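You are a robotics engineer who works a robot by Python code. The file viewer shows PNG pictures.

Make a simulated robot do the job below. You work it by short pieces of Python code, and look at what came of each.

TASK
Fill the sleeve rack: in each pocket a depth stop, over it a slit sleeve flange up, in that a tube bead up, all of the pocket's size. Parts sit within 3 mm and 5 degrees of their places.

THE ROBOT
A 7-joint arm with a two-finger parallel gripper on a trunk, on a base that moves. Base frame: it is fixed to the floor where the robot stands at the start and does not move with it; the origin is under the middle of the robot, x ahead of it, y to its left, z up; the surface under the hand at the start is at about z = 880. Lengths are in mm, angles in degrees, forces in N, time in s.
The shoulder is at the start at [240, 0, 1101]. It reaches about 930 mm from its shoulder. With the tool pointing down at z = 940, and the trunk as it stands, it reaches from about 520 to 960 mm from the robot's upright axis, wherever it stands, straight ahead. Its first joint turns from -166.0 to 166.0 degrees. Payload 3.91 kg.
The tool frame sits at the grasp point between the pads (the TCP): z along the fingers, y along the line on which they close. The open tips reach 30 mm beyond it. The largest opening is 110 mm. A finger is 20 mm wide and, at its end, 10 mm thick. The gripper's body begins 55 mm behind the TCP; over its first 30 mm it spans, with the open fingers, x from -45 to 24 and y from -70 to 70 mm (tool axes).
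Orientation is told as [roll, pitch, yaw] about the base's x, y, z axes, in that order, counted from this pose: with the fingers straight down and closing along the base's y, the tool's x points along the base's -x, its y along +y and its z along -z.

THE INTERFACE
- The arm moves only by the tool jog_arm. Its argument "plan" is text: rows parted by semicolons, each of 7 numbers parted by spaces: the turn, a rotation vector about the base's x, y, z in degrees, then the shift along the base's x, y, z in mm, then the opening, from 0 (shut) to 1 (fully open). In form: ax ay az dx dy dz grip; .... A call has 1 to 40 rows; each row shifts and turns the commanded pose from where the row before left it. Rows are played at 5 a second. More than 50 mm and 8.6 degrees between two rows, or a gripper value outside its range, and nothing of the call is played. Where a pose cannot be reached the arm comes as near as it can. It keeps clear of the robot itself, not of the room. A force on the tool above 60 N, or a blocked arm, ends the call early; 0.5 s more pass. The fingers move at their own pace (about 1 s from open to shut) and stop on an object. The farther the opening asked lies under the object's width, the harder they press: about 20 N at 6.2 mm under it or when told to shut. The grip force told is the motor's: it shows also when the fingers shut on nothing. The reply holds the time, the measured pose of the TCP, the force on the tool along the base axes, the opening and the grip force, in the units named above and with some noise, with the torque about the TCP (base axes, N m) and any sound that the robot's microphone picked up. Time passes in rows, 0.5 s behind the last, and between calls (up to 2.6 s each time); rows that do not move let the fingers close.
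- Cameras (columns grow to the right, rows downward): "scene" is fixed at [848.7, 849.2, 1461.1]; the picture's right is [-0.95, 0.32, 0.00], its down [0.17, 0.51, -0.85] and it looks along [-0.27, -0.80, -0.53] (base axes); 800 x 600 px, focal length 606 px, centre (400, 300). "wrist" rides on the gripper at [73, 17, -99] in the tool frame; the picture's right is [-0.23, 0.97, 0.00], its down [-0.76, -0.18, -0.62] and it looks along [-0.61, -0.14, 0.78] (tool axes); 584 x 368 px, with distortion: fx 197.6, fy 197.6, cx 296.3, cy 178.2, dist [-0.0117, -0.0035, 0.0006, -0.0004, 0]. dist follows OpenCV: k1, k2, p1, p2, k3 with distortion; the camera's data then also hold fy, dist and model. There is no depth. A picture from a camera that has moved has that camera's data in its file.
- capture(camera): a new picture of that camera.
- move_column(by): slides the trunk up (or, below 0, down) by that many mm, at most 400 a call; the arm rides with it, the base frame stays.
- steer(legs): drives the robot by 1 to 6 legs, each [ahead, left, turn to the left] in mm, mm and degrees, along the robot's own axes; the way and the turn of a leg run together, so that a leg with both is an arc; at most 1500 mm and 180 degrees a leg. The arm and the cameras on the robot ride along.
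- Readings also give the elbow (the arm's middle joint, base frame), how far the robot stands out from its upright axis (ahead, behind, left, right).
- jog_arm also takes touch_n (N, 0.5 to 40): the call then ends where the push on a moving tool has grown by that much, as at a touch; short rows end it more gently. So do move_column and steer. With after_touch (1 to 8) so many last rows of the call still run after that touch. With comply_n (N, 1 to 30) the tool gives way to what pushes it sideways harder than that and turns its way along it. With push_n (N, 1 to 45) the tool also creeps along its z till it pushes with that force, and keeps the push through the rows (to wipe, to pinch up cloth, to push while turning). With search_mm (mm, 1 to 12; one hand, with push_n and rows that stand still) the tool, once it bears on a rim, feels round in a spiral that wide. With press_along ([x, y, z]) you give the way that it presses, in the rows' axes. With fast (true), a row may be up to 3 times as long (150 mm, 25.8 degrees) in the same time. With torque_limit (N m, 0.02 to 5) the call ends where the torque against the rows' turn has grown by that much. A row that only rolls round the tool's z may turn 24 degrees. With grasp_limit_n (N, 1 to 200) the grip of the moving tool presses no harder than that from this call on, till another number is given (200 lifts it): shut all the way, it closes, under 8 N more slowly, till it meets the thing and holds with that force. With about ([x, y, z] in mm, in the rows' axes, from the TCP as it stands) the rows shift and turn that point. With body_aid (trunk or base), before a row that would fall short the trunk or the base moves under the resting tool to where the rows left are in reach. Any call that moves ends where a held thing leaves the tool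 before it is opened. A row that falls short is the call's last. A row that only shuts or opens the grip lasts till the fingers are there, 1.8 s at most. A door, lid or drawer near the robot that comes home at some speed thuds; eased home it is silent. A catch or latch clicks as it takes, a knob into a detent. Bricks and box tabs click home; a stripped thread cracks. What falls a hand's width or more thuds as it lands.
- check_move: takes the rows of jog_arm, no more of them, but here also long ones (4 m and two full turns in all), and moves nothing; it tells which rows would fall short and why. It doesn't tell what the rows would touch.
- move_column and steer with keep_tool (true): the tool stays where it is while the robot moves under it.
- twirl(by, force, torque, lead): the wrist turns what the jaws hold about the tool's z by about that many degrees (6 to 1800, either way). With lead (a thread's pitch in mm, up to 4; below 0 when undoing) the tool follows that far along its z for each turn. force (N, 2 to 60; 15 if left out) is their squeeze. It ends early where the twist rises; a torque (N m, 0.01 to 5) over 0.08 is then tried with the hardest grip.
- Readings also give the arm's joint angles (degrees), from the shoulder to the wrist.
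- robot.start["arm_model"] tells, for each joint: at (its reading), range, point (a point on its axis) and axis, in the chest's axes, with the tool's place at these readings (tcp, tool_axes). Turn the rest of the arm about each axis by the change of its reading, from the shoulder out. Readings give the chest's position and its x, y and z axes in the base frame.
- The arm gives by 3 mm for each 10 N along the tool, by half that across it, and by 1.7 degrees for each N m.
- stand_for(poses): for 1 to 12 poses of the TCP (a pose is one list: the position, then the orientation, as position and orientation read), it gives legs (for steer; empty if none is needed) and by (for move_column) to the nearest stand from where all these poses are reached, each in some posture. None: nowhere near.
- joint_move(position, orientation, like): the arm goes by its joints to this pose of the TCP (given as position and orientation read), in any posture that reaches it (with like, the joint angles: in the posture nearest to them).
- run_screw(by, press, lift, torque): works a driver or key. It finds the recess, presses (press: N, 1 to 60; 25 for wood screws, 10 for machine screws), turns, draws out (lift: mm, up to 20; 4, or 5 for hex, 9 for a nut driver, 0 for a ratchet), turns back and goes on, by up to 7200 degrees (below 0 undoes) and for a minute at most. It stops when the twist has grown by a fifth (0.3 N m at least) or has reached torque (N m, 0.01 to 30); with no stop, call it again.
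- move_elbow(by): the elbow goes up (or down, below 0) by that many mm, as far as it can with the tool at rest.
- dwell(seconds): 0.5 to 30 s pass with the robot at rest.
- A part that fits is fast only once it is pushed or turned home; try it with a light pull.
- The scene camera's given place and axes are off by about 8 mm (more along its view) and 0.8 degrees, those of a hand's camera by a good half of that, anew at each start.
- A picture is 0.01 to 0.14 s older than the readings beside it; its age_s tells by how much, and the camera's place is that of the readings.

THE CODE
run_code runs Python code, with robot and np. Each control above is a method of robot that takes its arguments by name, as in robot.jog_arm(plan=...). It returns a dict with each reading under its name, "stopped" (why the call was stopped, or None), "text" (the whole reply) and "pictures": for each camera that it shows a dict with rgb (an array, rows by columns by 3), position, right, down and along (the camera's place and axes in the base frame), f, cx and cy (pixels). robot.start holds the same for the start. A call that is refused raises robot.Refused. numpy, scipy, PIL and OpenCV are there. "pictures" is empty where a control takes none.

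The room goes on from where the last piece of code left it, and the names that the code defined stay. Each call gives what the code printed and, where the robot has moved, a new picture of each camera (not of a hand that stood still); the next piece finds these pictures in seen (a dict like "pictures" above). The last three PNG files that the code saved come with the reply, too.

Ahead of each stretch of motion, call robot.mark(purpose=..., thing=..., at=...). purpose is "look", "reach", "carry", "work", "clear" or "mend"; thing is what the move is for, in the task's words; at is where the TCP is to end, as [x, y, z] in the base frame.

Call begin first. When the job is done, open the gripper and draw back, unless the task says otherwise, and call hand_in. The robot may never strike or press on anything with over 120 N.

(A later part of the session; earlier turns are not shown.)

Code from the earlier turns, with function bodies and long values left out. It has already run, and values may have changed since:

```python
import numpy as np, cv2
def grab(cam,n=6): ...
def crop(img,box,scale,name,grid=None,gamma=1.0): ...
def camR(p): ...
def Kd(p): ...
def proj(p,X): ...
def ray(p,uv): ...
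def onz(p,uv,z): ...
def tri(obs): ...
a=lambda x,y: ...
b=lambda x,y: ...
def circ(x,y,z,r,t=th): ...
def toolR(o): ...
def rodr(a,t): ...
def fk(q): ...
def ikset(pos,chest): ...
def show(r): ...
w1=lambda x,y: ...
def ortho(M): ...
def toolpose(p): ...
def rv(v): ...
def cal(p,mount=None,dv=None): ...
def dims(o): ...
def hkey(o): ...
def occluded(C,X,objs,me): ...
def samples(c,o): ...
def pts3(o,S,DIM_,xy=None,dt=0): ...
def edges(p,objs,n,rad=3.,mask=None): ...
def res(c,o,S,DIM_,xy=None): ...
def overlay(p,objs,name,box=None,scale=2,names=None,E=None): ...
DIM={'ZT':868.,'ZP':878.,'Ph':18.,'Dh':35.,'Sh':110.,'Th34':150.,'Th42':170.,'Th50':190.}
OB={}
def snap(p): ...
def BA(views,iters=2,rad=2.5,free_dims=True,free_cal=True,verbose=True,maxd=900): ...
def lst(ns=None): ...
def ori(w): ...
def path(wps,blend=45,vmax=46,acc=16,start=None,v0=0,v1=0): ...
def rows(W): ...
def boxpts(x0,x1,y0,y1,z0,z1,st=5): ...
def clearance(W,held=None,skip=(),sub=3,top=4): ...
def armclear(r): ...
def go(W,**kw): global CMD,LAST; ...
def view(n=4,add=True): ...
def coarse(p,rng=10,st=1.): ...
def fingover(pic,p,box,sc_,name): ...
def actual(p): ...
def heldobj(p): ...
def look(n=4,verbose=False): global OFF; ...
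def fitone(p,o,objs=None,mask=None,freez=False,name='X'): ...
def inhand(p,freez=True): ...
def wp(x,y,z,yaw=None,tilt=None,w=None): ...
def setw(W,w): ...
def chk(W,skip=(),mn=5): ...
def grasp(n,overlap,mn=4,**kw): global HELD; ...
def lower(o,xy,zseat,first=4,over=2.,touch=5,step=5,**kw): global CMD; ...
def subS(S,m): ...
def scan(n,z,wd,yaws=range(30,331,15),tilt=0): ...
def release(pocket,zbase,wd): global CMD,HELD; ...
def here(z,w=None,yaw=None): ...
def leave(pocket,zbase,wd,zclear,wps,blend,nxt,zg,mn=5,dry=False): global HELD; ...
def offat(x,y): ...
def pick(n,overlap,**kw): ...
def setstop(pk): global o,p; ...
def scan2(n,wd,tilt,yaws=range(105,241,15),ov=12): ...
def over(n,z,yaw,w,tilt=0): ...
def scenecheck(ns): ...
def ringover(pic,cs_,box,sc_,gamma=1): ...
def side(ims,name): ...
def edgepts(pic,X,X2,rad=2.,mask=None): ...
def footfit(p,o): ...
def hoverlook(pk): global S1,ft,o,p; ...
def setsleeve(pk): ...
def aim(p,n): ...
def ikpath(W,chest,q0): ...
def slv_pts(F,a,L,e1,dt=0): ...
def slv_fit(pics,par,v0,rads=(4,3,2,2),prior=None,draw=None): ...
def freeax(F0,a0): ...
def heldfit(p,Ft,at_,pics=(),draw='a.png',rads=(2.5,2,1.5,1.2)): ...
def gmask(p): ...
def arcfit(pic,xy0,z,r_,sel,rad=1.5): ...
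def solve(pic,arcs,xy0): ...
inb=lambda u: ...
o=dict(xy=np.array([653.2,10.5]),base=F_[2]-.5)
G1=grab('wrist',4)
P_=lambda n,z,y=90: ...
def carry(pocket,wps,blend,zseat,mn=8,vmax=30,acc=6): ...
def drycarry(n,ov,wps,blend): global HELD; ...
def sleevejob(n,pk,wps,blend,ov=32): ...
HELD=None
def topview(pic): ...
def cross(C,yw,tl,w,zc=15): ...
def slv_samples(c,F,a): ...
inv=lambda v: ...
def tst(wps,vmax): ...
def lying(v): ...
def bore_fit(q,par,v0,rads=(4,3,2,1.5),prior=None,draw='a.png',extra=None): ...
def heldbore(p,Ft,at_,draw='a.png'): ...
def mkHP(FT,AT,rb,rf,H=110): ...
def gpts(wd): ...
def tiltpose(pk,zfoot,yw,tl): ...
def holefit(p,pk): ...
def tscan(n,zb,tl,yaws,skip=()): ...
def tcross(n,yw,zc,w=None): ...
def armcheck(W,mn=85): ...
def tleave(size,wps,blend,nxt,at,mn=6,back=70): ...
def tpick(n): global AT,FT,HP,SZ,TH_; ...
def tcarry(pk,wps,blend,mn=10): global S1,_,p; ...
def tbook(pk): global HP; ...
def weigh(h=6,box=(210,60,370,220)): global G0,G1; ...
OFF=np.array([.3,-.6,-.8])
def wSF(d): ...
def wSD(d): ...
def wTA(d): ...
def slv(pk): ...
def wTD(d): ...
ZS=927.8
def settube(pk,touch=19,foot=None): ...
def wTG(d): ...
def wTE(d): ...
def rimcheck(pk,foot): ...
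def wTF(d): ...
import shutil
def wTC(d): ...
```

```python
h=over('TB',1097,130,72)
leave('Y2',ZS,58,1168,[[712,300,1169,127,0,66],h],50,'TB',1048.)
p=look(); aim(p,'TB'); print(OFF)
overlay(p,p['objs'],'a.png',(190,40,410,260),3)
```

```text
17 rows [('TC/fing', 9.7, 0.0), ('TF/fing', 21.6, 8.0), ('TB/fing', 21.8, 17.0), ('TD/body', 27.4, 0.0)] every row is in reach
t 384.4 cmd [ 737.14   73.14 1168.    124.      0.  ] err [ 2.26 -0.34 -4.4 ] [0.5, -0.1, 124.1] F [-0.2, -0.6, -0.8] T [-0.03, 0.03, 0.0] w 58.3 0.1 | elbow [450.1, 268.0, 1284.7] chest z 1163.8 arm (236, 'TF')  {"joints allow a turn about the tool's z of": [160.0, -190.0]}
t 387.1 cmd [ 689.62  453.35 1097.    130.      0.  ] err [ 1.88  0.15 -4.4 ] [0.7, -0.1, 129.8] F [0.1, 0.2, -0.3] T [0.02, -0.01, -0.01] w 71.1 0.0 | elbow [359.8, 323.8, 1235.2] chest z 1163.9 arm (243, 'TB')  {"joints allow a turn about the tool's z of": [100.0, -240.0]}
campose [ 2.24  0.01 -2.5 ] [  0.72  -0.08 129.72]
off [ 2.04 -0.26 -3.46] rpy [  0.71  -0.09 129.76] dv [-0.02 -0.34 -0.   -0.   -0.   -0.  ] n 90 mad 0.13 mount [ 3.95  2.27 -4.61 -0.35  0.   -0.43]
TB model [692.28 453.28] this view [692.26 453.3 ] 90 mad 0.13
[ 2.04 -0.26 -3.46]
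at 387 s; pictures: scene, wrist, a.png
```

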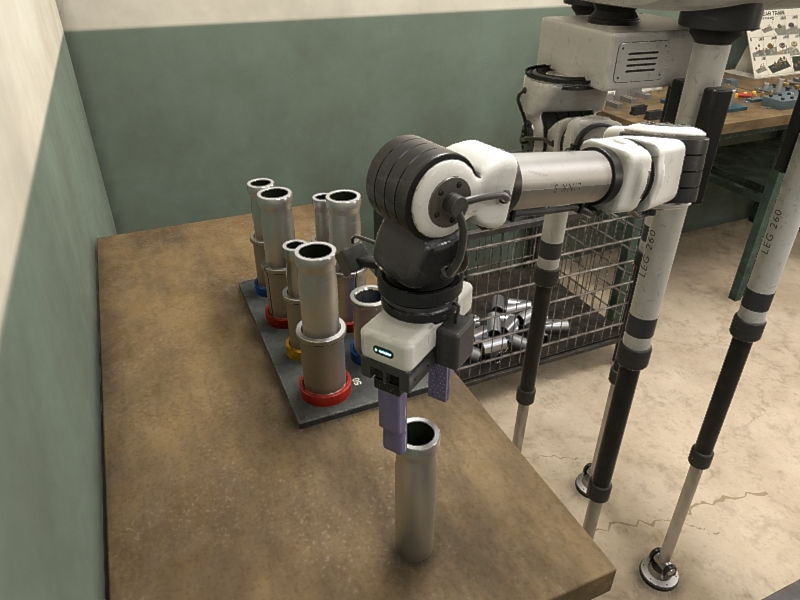

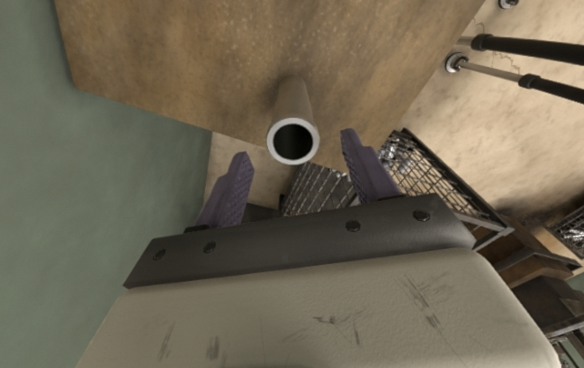

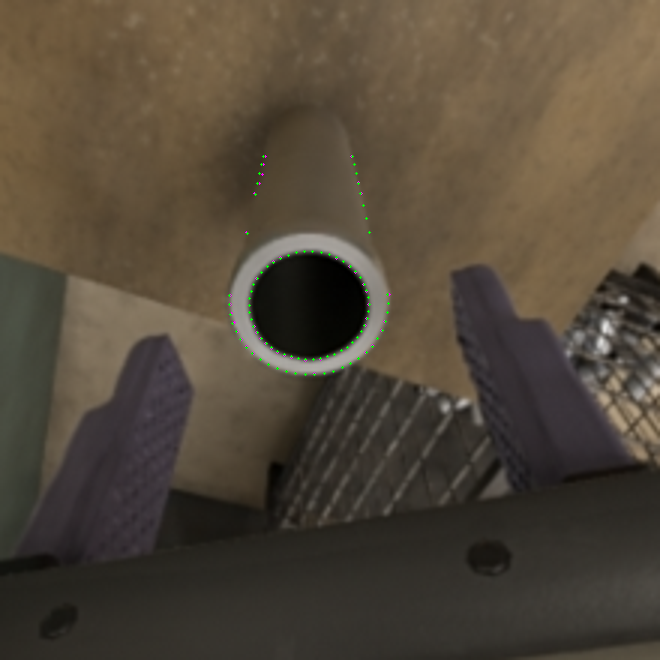

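```python
def wTB(d):
    e=over('B2',1020+d,130,0)
    return [[690,453,905+d,130,0,0],[655,305,1024+d,130,0,0],e]
drycarry('TB',31,wTB,35)
pick('TB',31); r=weigh(7)
```

```text
dry [('SD/part', 19.0, 13.0), ('TF/part', 36.0, 10.0), ('SF/part', 36.4, 10.0), ('TF/fing', 50.2, 10.7)] every row is in reach
5 rows [('TB/fing', 12.4, 2.3), ('TB/body', 57.5, 5.0), ('TB/cam', 100.1, 5.0), ('wall/', 252.1, 3.0)] every row is in reach
t 389.7 cmd [ 690.21  453.57 1051.2   130.      0.  ] err [ 3.29 -0.47 -4.  ] [0.6, 0.0, 129.8] F [0.8, -0.4, 0.6] T [0.02, 0.01, 0.0] w 45.4 19.8 | elbow [358.1, 328.6, 1213.9] chest z 1163.9 arm (201, 'TB')  {"joints allow a turn about the tool's z of": [100.0, -240.0]}
t 391.0 cmd [ 690.21  453.57 1058.2   130.      0.  ] err [ 3.09 -0.67 -4.4 ] [0.6, 0.0, 129.8] F [-0.8, 0.3, -5.6] T [-0.01, 0.03, -0.01] w 45.4 19.9 | elbow [354.6, 326.3, 1218.5] chest z 1163.9 arm (282, 'TF')  {'mean force': [-0.16, -0.16, -6.29], "joints allow a turn about the tool's z of": [100.0, -240.0]}
at 391 s; pictures: scene, wrist, w.png
```

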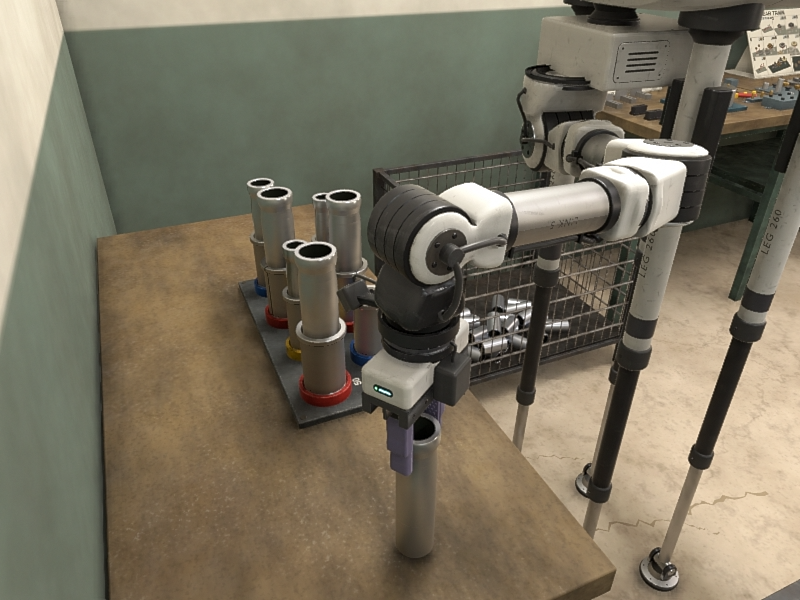

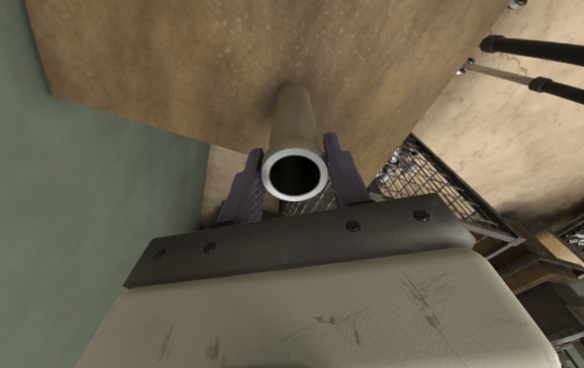

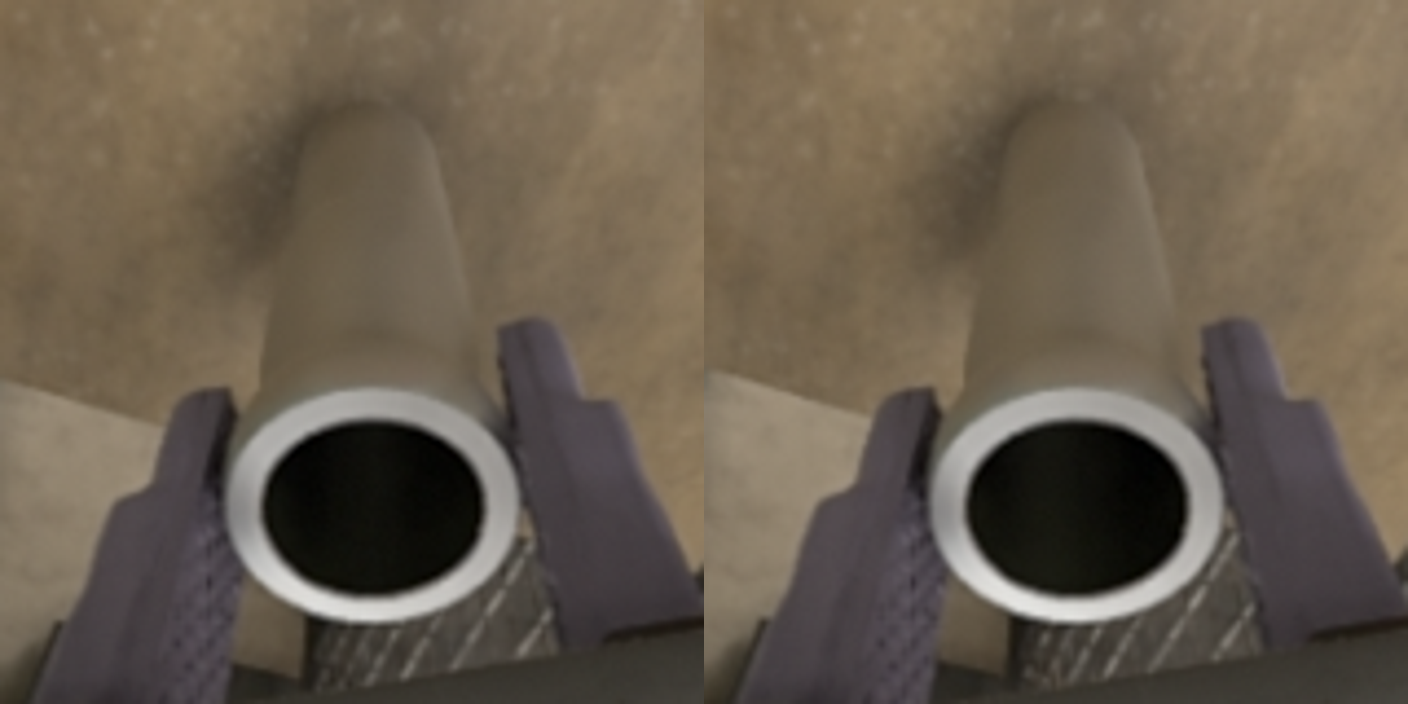

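```python
carry('B2',wTB(HELD[1]),35,ZS)
hoverlook('B2'); print(ft, OB[slv('B2')])
shutil.copy('b.png','c.png'); rimcheck('B2',o['xy']+ft)
```

```text
18 rows [('SD/part', 19.0, 18.0), ('TF/part', 35.9, 13.3), ('SF/part', 36.3, 13.3), ('TF/fing', 50.0, 14.0)] every row is in reach
t 394.9 cmd [ 640.75  115.66 1187.91  130.      0.  ] err [ 3.85  0.34 -2.11] [0.6, -0.1, 129.8] F [-0.2, 0.6, -5.6] T [-0.01, -0.03, 0.01] w 45.4 20.4 | elbow [346.2, 307.3, 1303.9] chest z 1163.7 arm (282, 'TF')  {"joints allow a turn about the tool's z of": [160.0, -10.0]}
campose [ 3.26 -1.93 -3.49] [  0.56   0.09 129.67]
off [ 3.14 -0.7  -2.8 ] rpy [  0.62  -0.01 129.78] dv [-0.41  0.09 -0.   -0.02  0.04  0.04] n 310 mad 0.25 mount [ 3.93  2.25 -4.61 -0.35  0.   -0.43]
in hand (tool) [ -0.77  -0.6  167.91] expected [  0.     0.   167.91] n 45 mad 0.31
top [642.43 114.8 ] 1017.2088337243312 pocket [643.06 115.47] [641.43 116.13]
foot - top [ 0.22 -1.76] (toward cam 1.66) n 37 mad 0.35
[ 0.22 -1.76] {'kind': 'S', 'size': 42, 'xy': array([643.11, 115.79]), 'base': 'ZP', 'placed': 'B2', 'sd': array([0.25, 0.22])}
at 395 s; pictures: scene, wrist, c.png, b.png
```

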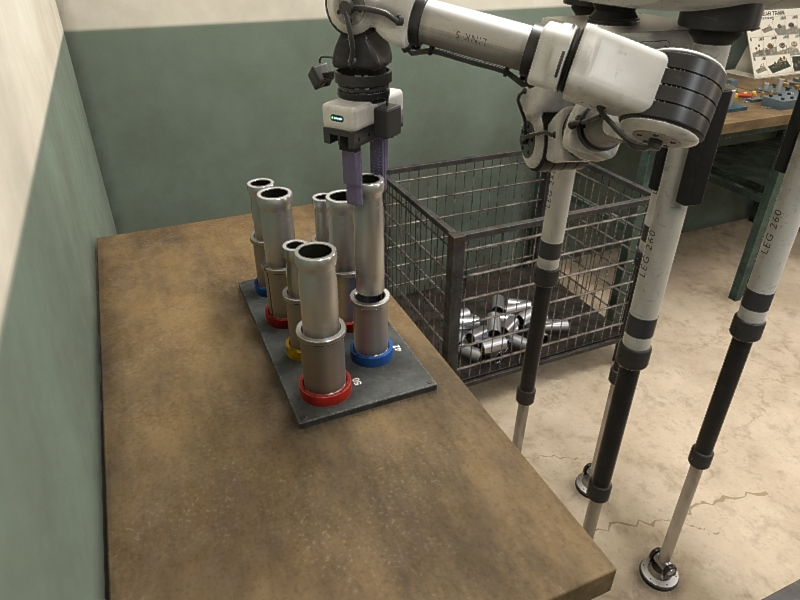

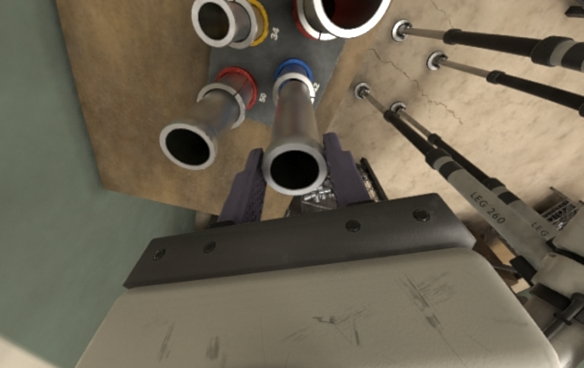

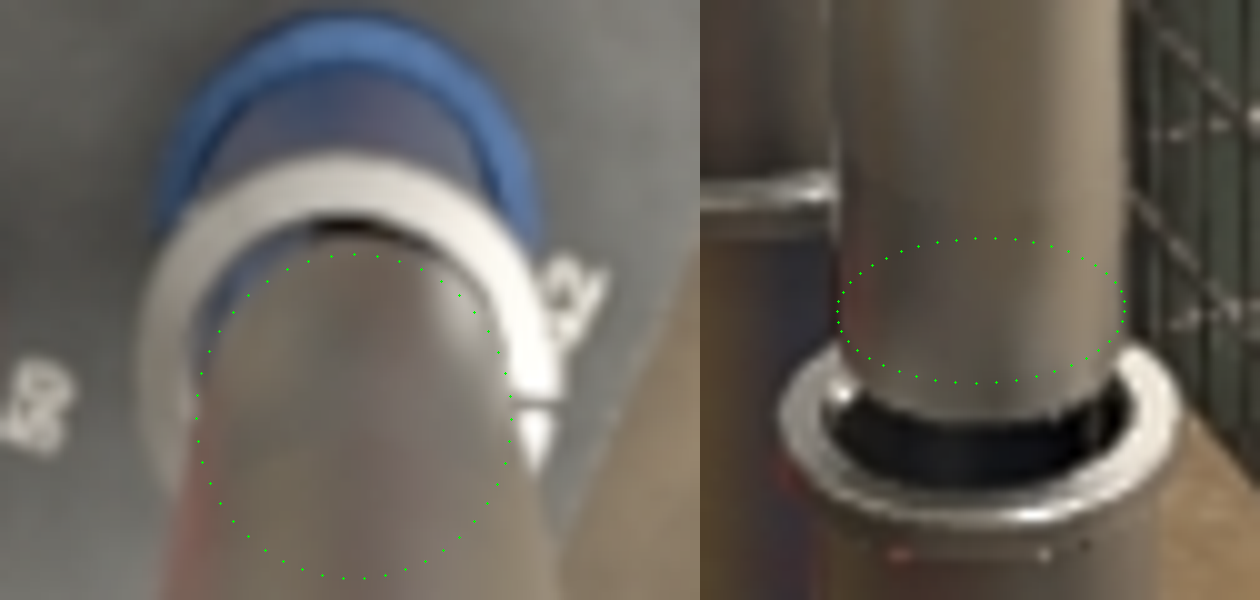

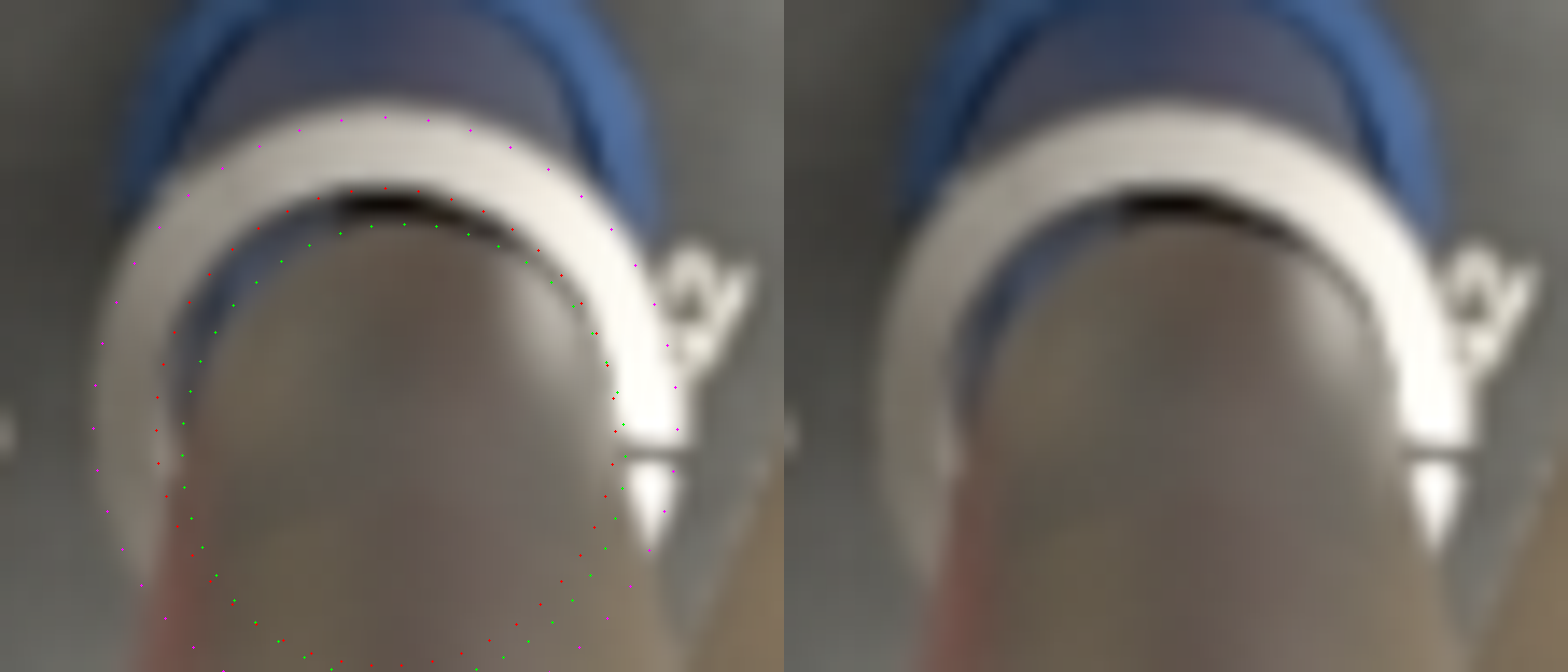

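```python
for dz in (4,6,8):
    f=fitone(p,dict(o,base=o['base']-dz),freez=True); print(dz, f and (f['xy'],f['base'],f['n'],f['mad']))
box=(250,125,340,205)
side([ringover(dict(G1,dv=np.zeros(6)),[],box,5,.8),ringover(p,[],box,5,.8),ringover(dict(p,rgb=np.asarray(seen['wrist']['rgb']).astype(np.asarray(p['rgb']).dtype)),[],box,5,.8)],'w.png')
```

```text
4 None
6 None
8 None
at 395 s; pictures: w.png
```

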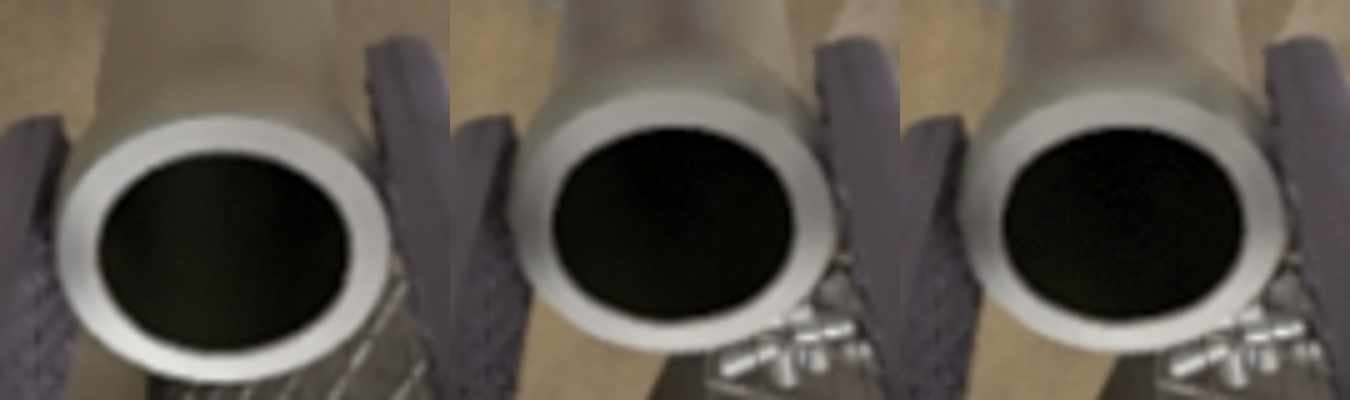

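```python
HELD=(HELD[0],HELD[1]+6.3,HELD[2]+np.array([0,0,6.3]))
r=lower(dict(o,xy=np.array([641.9,114.6]),base=1010.9),np.array([643.1,115.6]),ZS,first=2,step=4.9,touch=17,over=2.5)
G2=grab('wrist',3)
side([ringover(dict(G1,dv=np.zeros(6)),[],box,5,.8),ringover(p,[],box,5,.8),ringover(dict(G2,dv=np.zeros(6)),[],box,5,.8)],'w.png')
```

```text
shift [1.2 1. ]
t 399.1 cmd [ 641.95  116.66 1102.31  130.      0.  ] err [ 2.05 -0.86 -0.21] [0.1, -0.1, 129.8] F [-0.3, -0.4, 2.4] T [0.09, -0.09, -0.02] w 45.4 19.7 | elbow [347.6, 324.4, 1266.6] chest z 1164.0 arm (207, 'TD')  {"joints allow a turn about the tool's z of": [160.0, -50.0]}
above seat 0.1
at 399 s; pictures: scene, wrist, w.png
```

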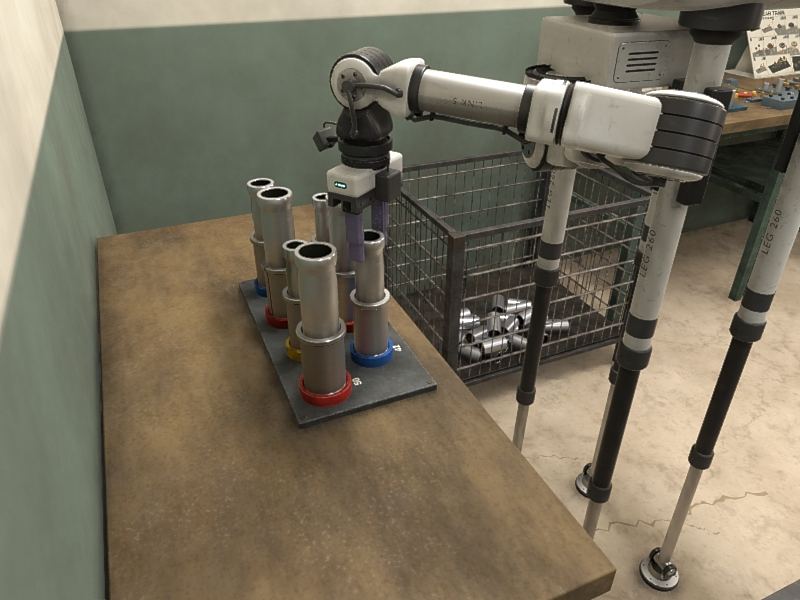

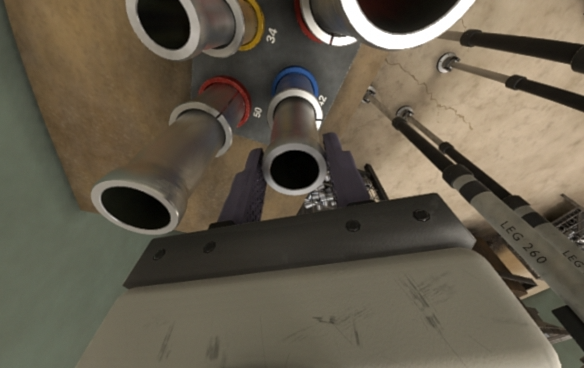

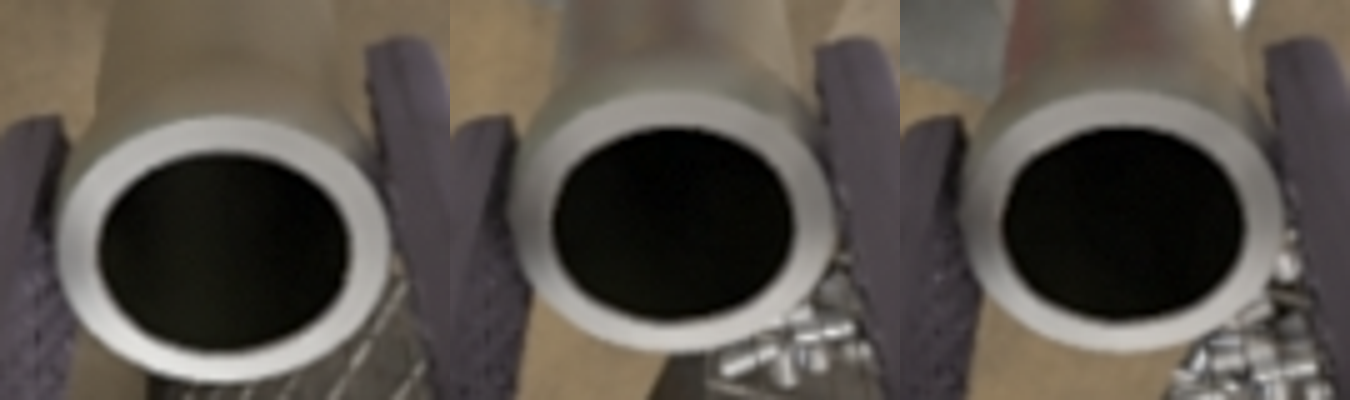

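```python
n,Wo=release('B2',ZS,68)
W=np.vstack([Wo,path([here(1190,68),[610,135,1240,130,0,68]],start=Wo[-1],blend=30,acc=18)[1:]])
chk(W[1:],skip=('B2',),mn=5)
robot.mark(purpose='clear',thing='tube 42',at=[610.,135.,1240.])
r=go(W)
p=look()
scenecheck(['TA','TB','TC','TD','TE','TF','TG'])
for k,v in OB.items():
    if v['kind']=='T':
        f=fitone(p,v,p['objs'],name=k)
        print(k,v['size'],v['placed'],OB[v['placed']]['size'],'model off',v['xy']-OB[v['placed']]['xy'], f and (f['xy']-OB[v['placed']]['xy'],f['n'],round(f['mad'],2)))
print({k:(v['size'],v.get('placed')) for k,v in OB.items() if v['kind'] in 'DS'})
S1=grab('scene',4)
cs_=[]
for k,v in OB.items():
    if v['kind']=='T':
        c=OB[v['placed']]['xy']; s=v['size']
        cs_+=[(c,ZS+DIM['Th%d'%s],DIM['To%d'%s],(0,255,0)),(c,DIM['ZP']+DIM['Sh'],DIM['So%d'%s],(0,255,255))]
side([ringover(S1,cs_,(230,165,410,420),4.5,.8)],'a.png')
side([ringover(p,cs_,(110,0,340,170),5,.8)],'b.png')
```

```text
6 rows [('TB/fing', 11.7, 0.0), ('TF/fing', 28.6, 0.0), ('TF/body', 45.9, 0.0), ('TD/fing', 51.6, 0.0)] every row is in reach
t 401.8 cmd [ 610.  135. 1240.  130.    0.] err [ 0.9 -0.9 -3.2] [0.6, 0.3, 129.9] F [0.9, -0.8, 0.1] T [-0.01, -0.04, 0.0] w 68.3 0.0 | elbow [320.4, 306.9, 1311.6] chest z 1163.6 arm (328, 'TB')  {"joints allow a turn about the tool's z of": [160.0, 0.0]}
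campose [ 0.91 -1.52 -4.44] [  0.66   0.28 129.83]
off [ 0.97 -0.79 -3.5 ] rpy [  0.61   0.25 129.85] dv [ 0.06  0.42  0.32  0.05  0.01 -0.02] n 298 mad 0.13 mount [ 3.93  2.26 -4.61 -0.35  0.   -0.43]
TA height over seat 0.2, side -0.1, n 39 mad 0.16
TB height over seat -0.2, side 0.3, n 73 mad 0.20
TC height over seat -0.3, side 0.4, n 46 mad 0.23
TD height over seat 0.3, side 0.3, n 72 mad 0.19
TE height over seat 0.3, side 0.2, n 72 mad 0.25
TF height over seat -0.3, side 0.5, n 73 mad 0.18
TG height over seat 0.1, side -0.2, n 73 mad 0.32
TA 34 Y1 34 model off [ 0.31 -0.3 ] None
TB 42 B2 42 model off [-0.09  0.2 ] (array([-0.1,  0.2]), 86, 0.13)
TC 34 Y2 34 model off [ 0.04 -0.13] None
TD 50 R2 50 model off [-0.51 -0.56] None
TE 42 B1 42 model off [-0.06  0.07] None
TF 50 R3 50 model off [-0.43  0.36] (array([-0.48,  0.33]), 84, 0.12)
TG 50 R1 50 model off [-0.17 -0.43] None
{'SA': (42, 'B1'), 'SB': (34, 'Y1'), 'SC': (34, 'Y2'), 'SD': (42, 'B2'), 'SE': (50, 'R1'), 'SF': (50, 'R3'), 'SG': (50, 'R2'), 'y1': (34, 'Y1'), 'y2': (34, 'Y2'), 'r1': (50, 'R2'), 'r2': (50, 'R3'), 'r3': (50, 'R1'), 'b1': (42, 'B1'), 'b2': (42, 'B2')}
at 402 s; pictures: scene, wrist, a.png, b.png
```

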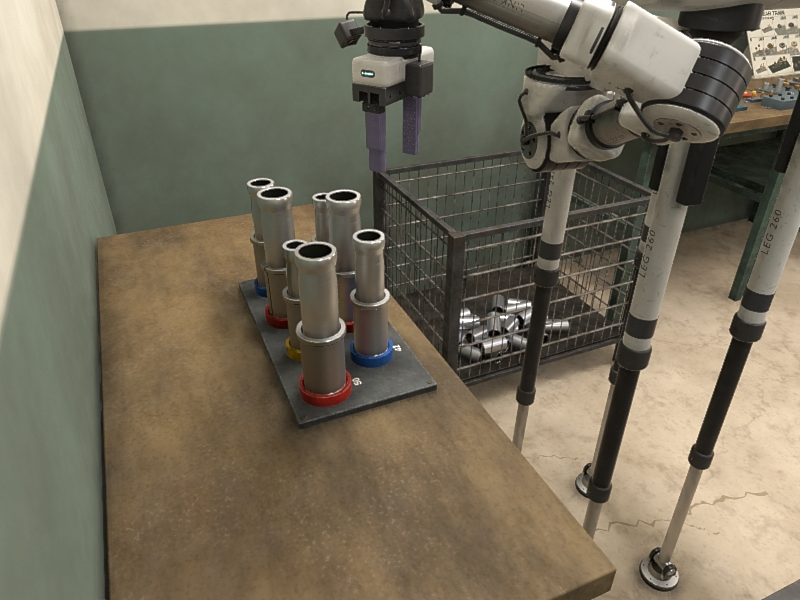

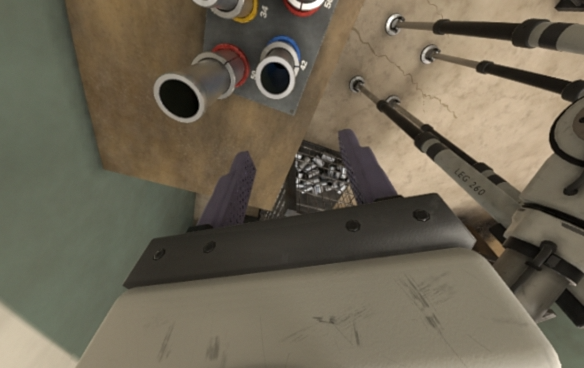

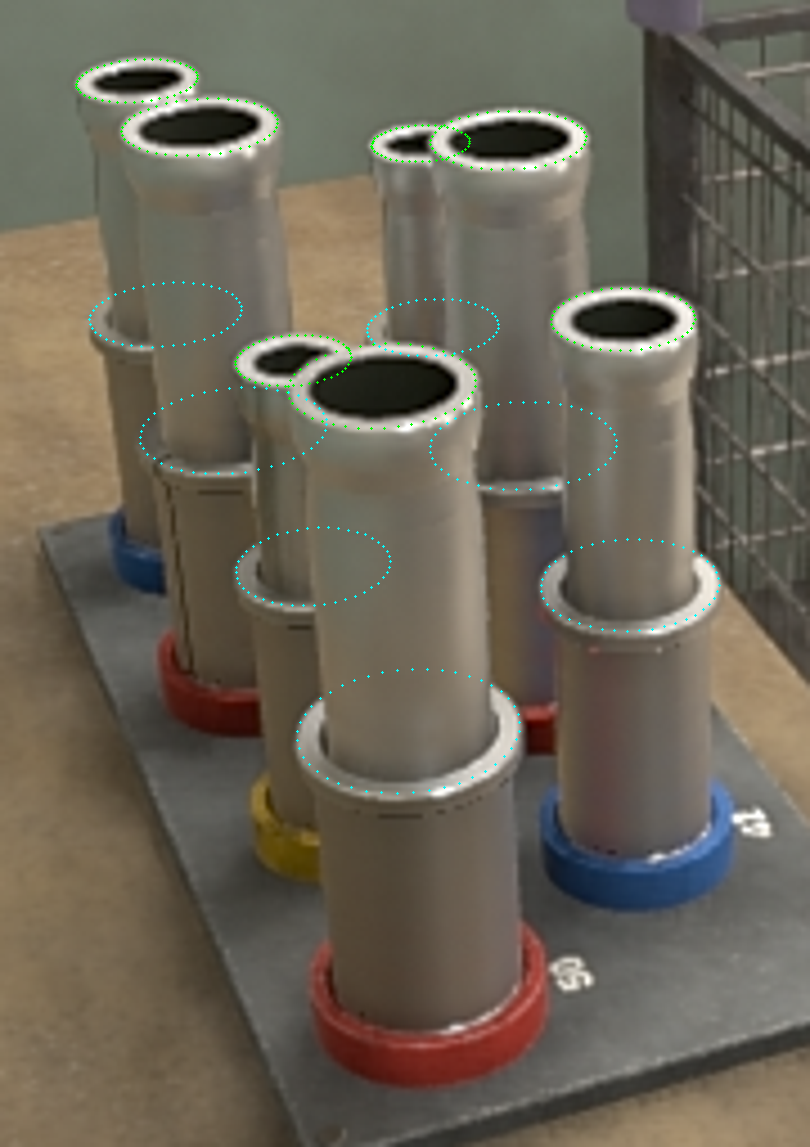

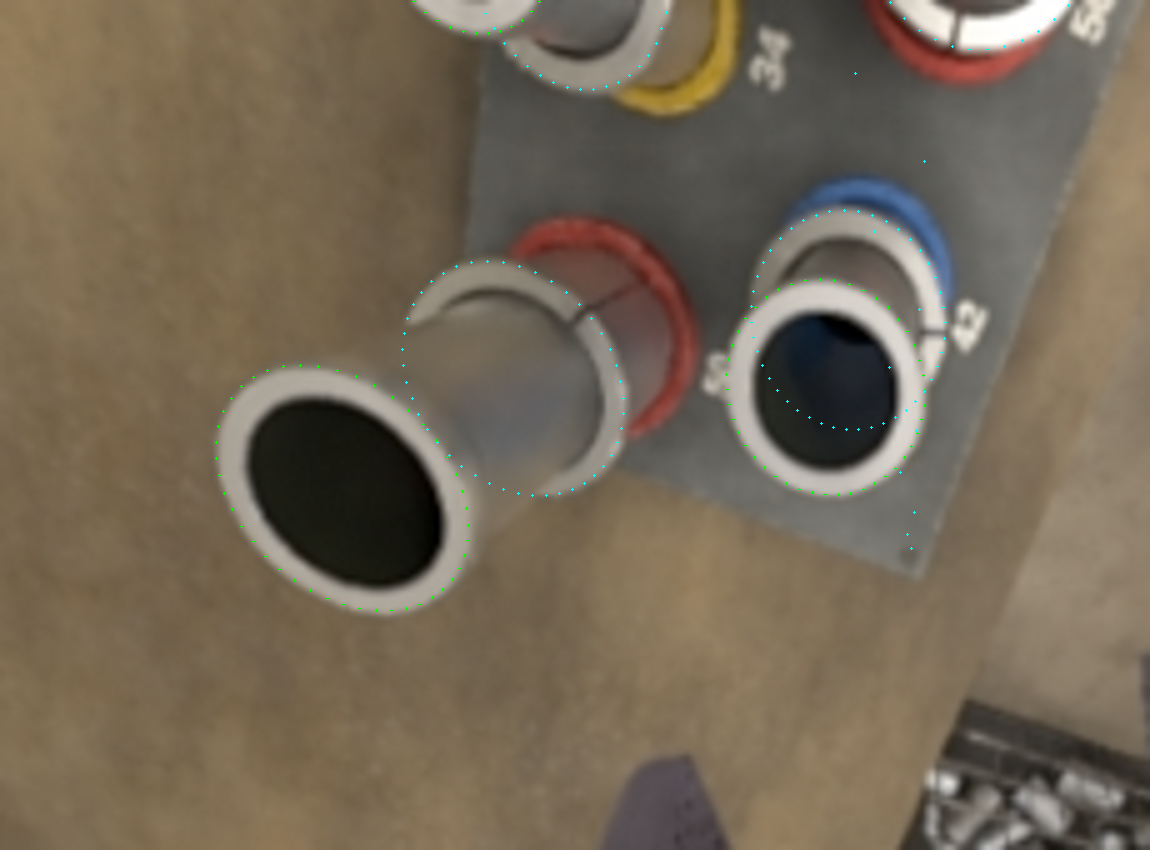

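Request:
hand_in()

```text
Handed in.
```

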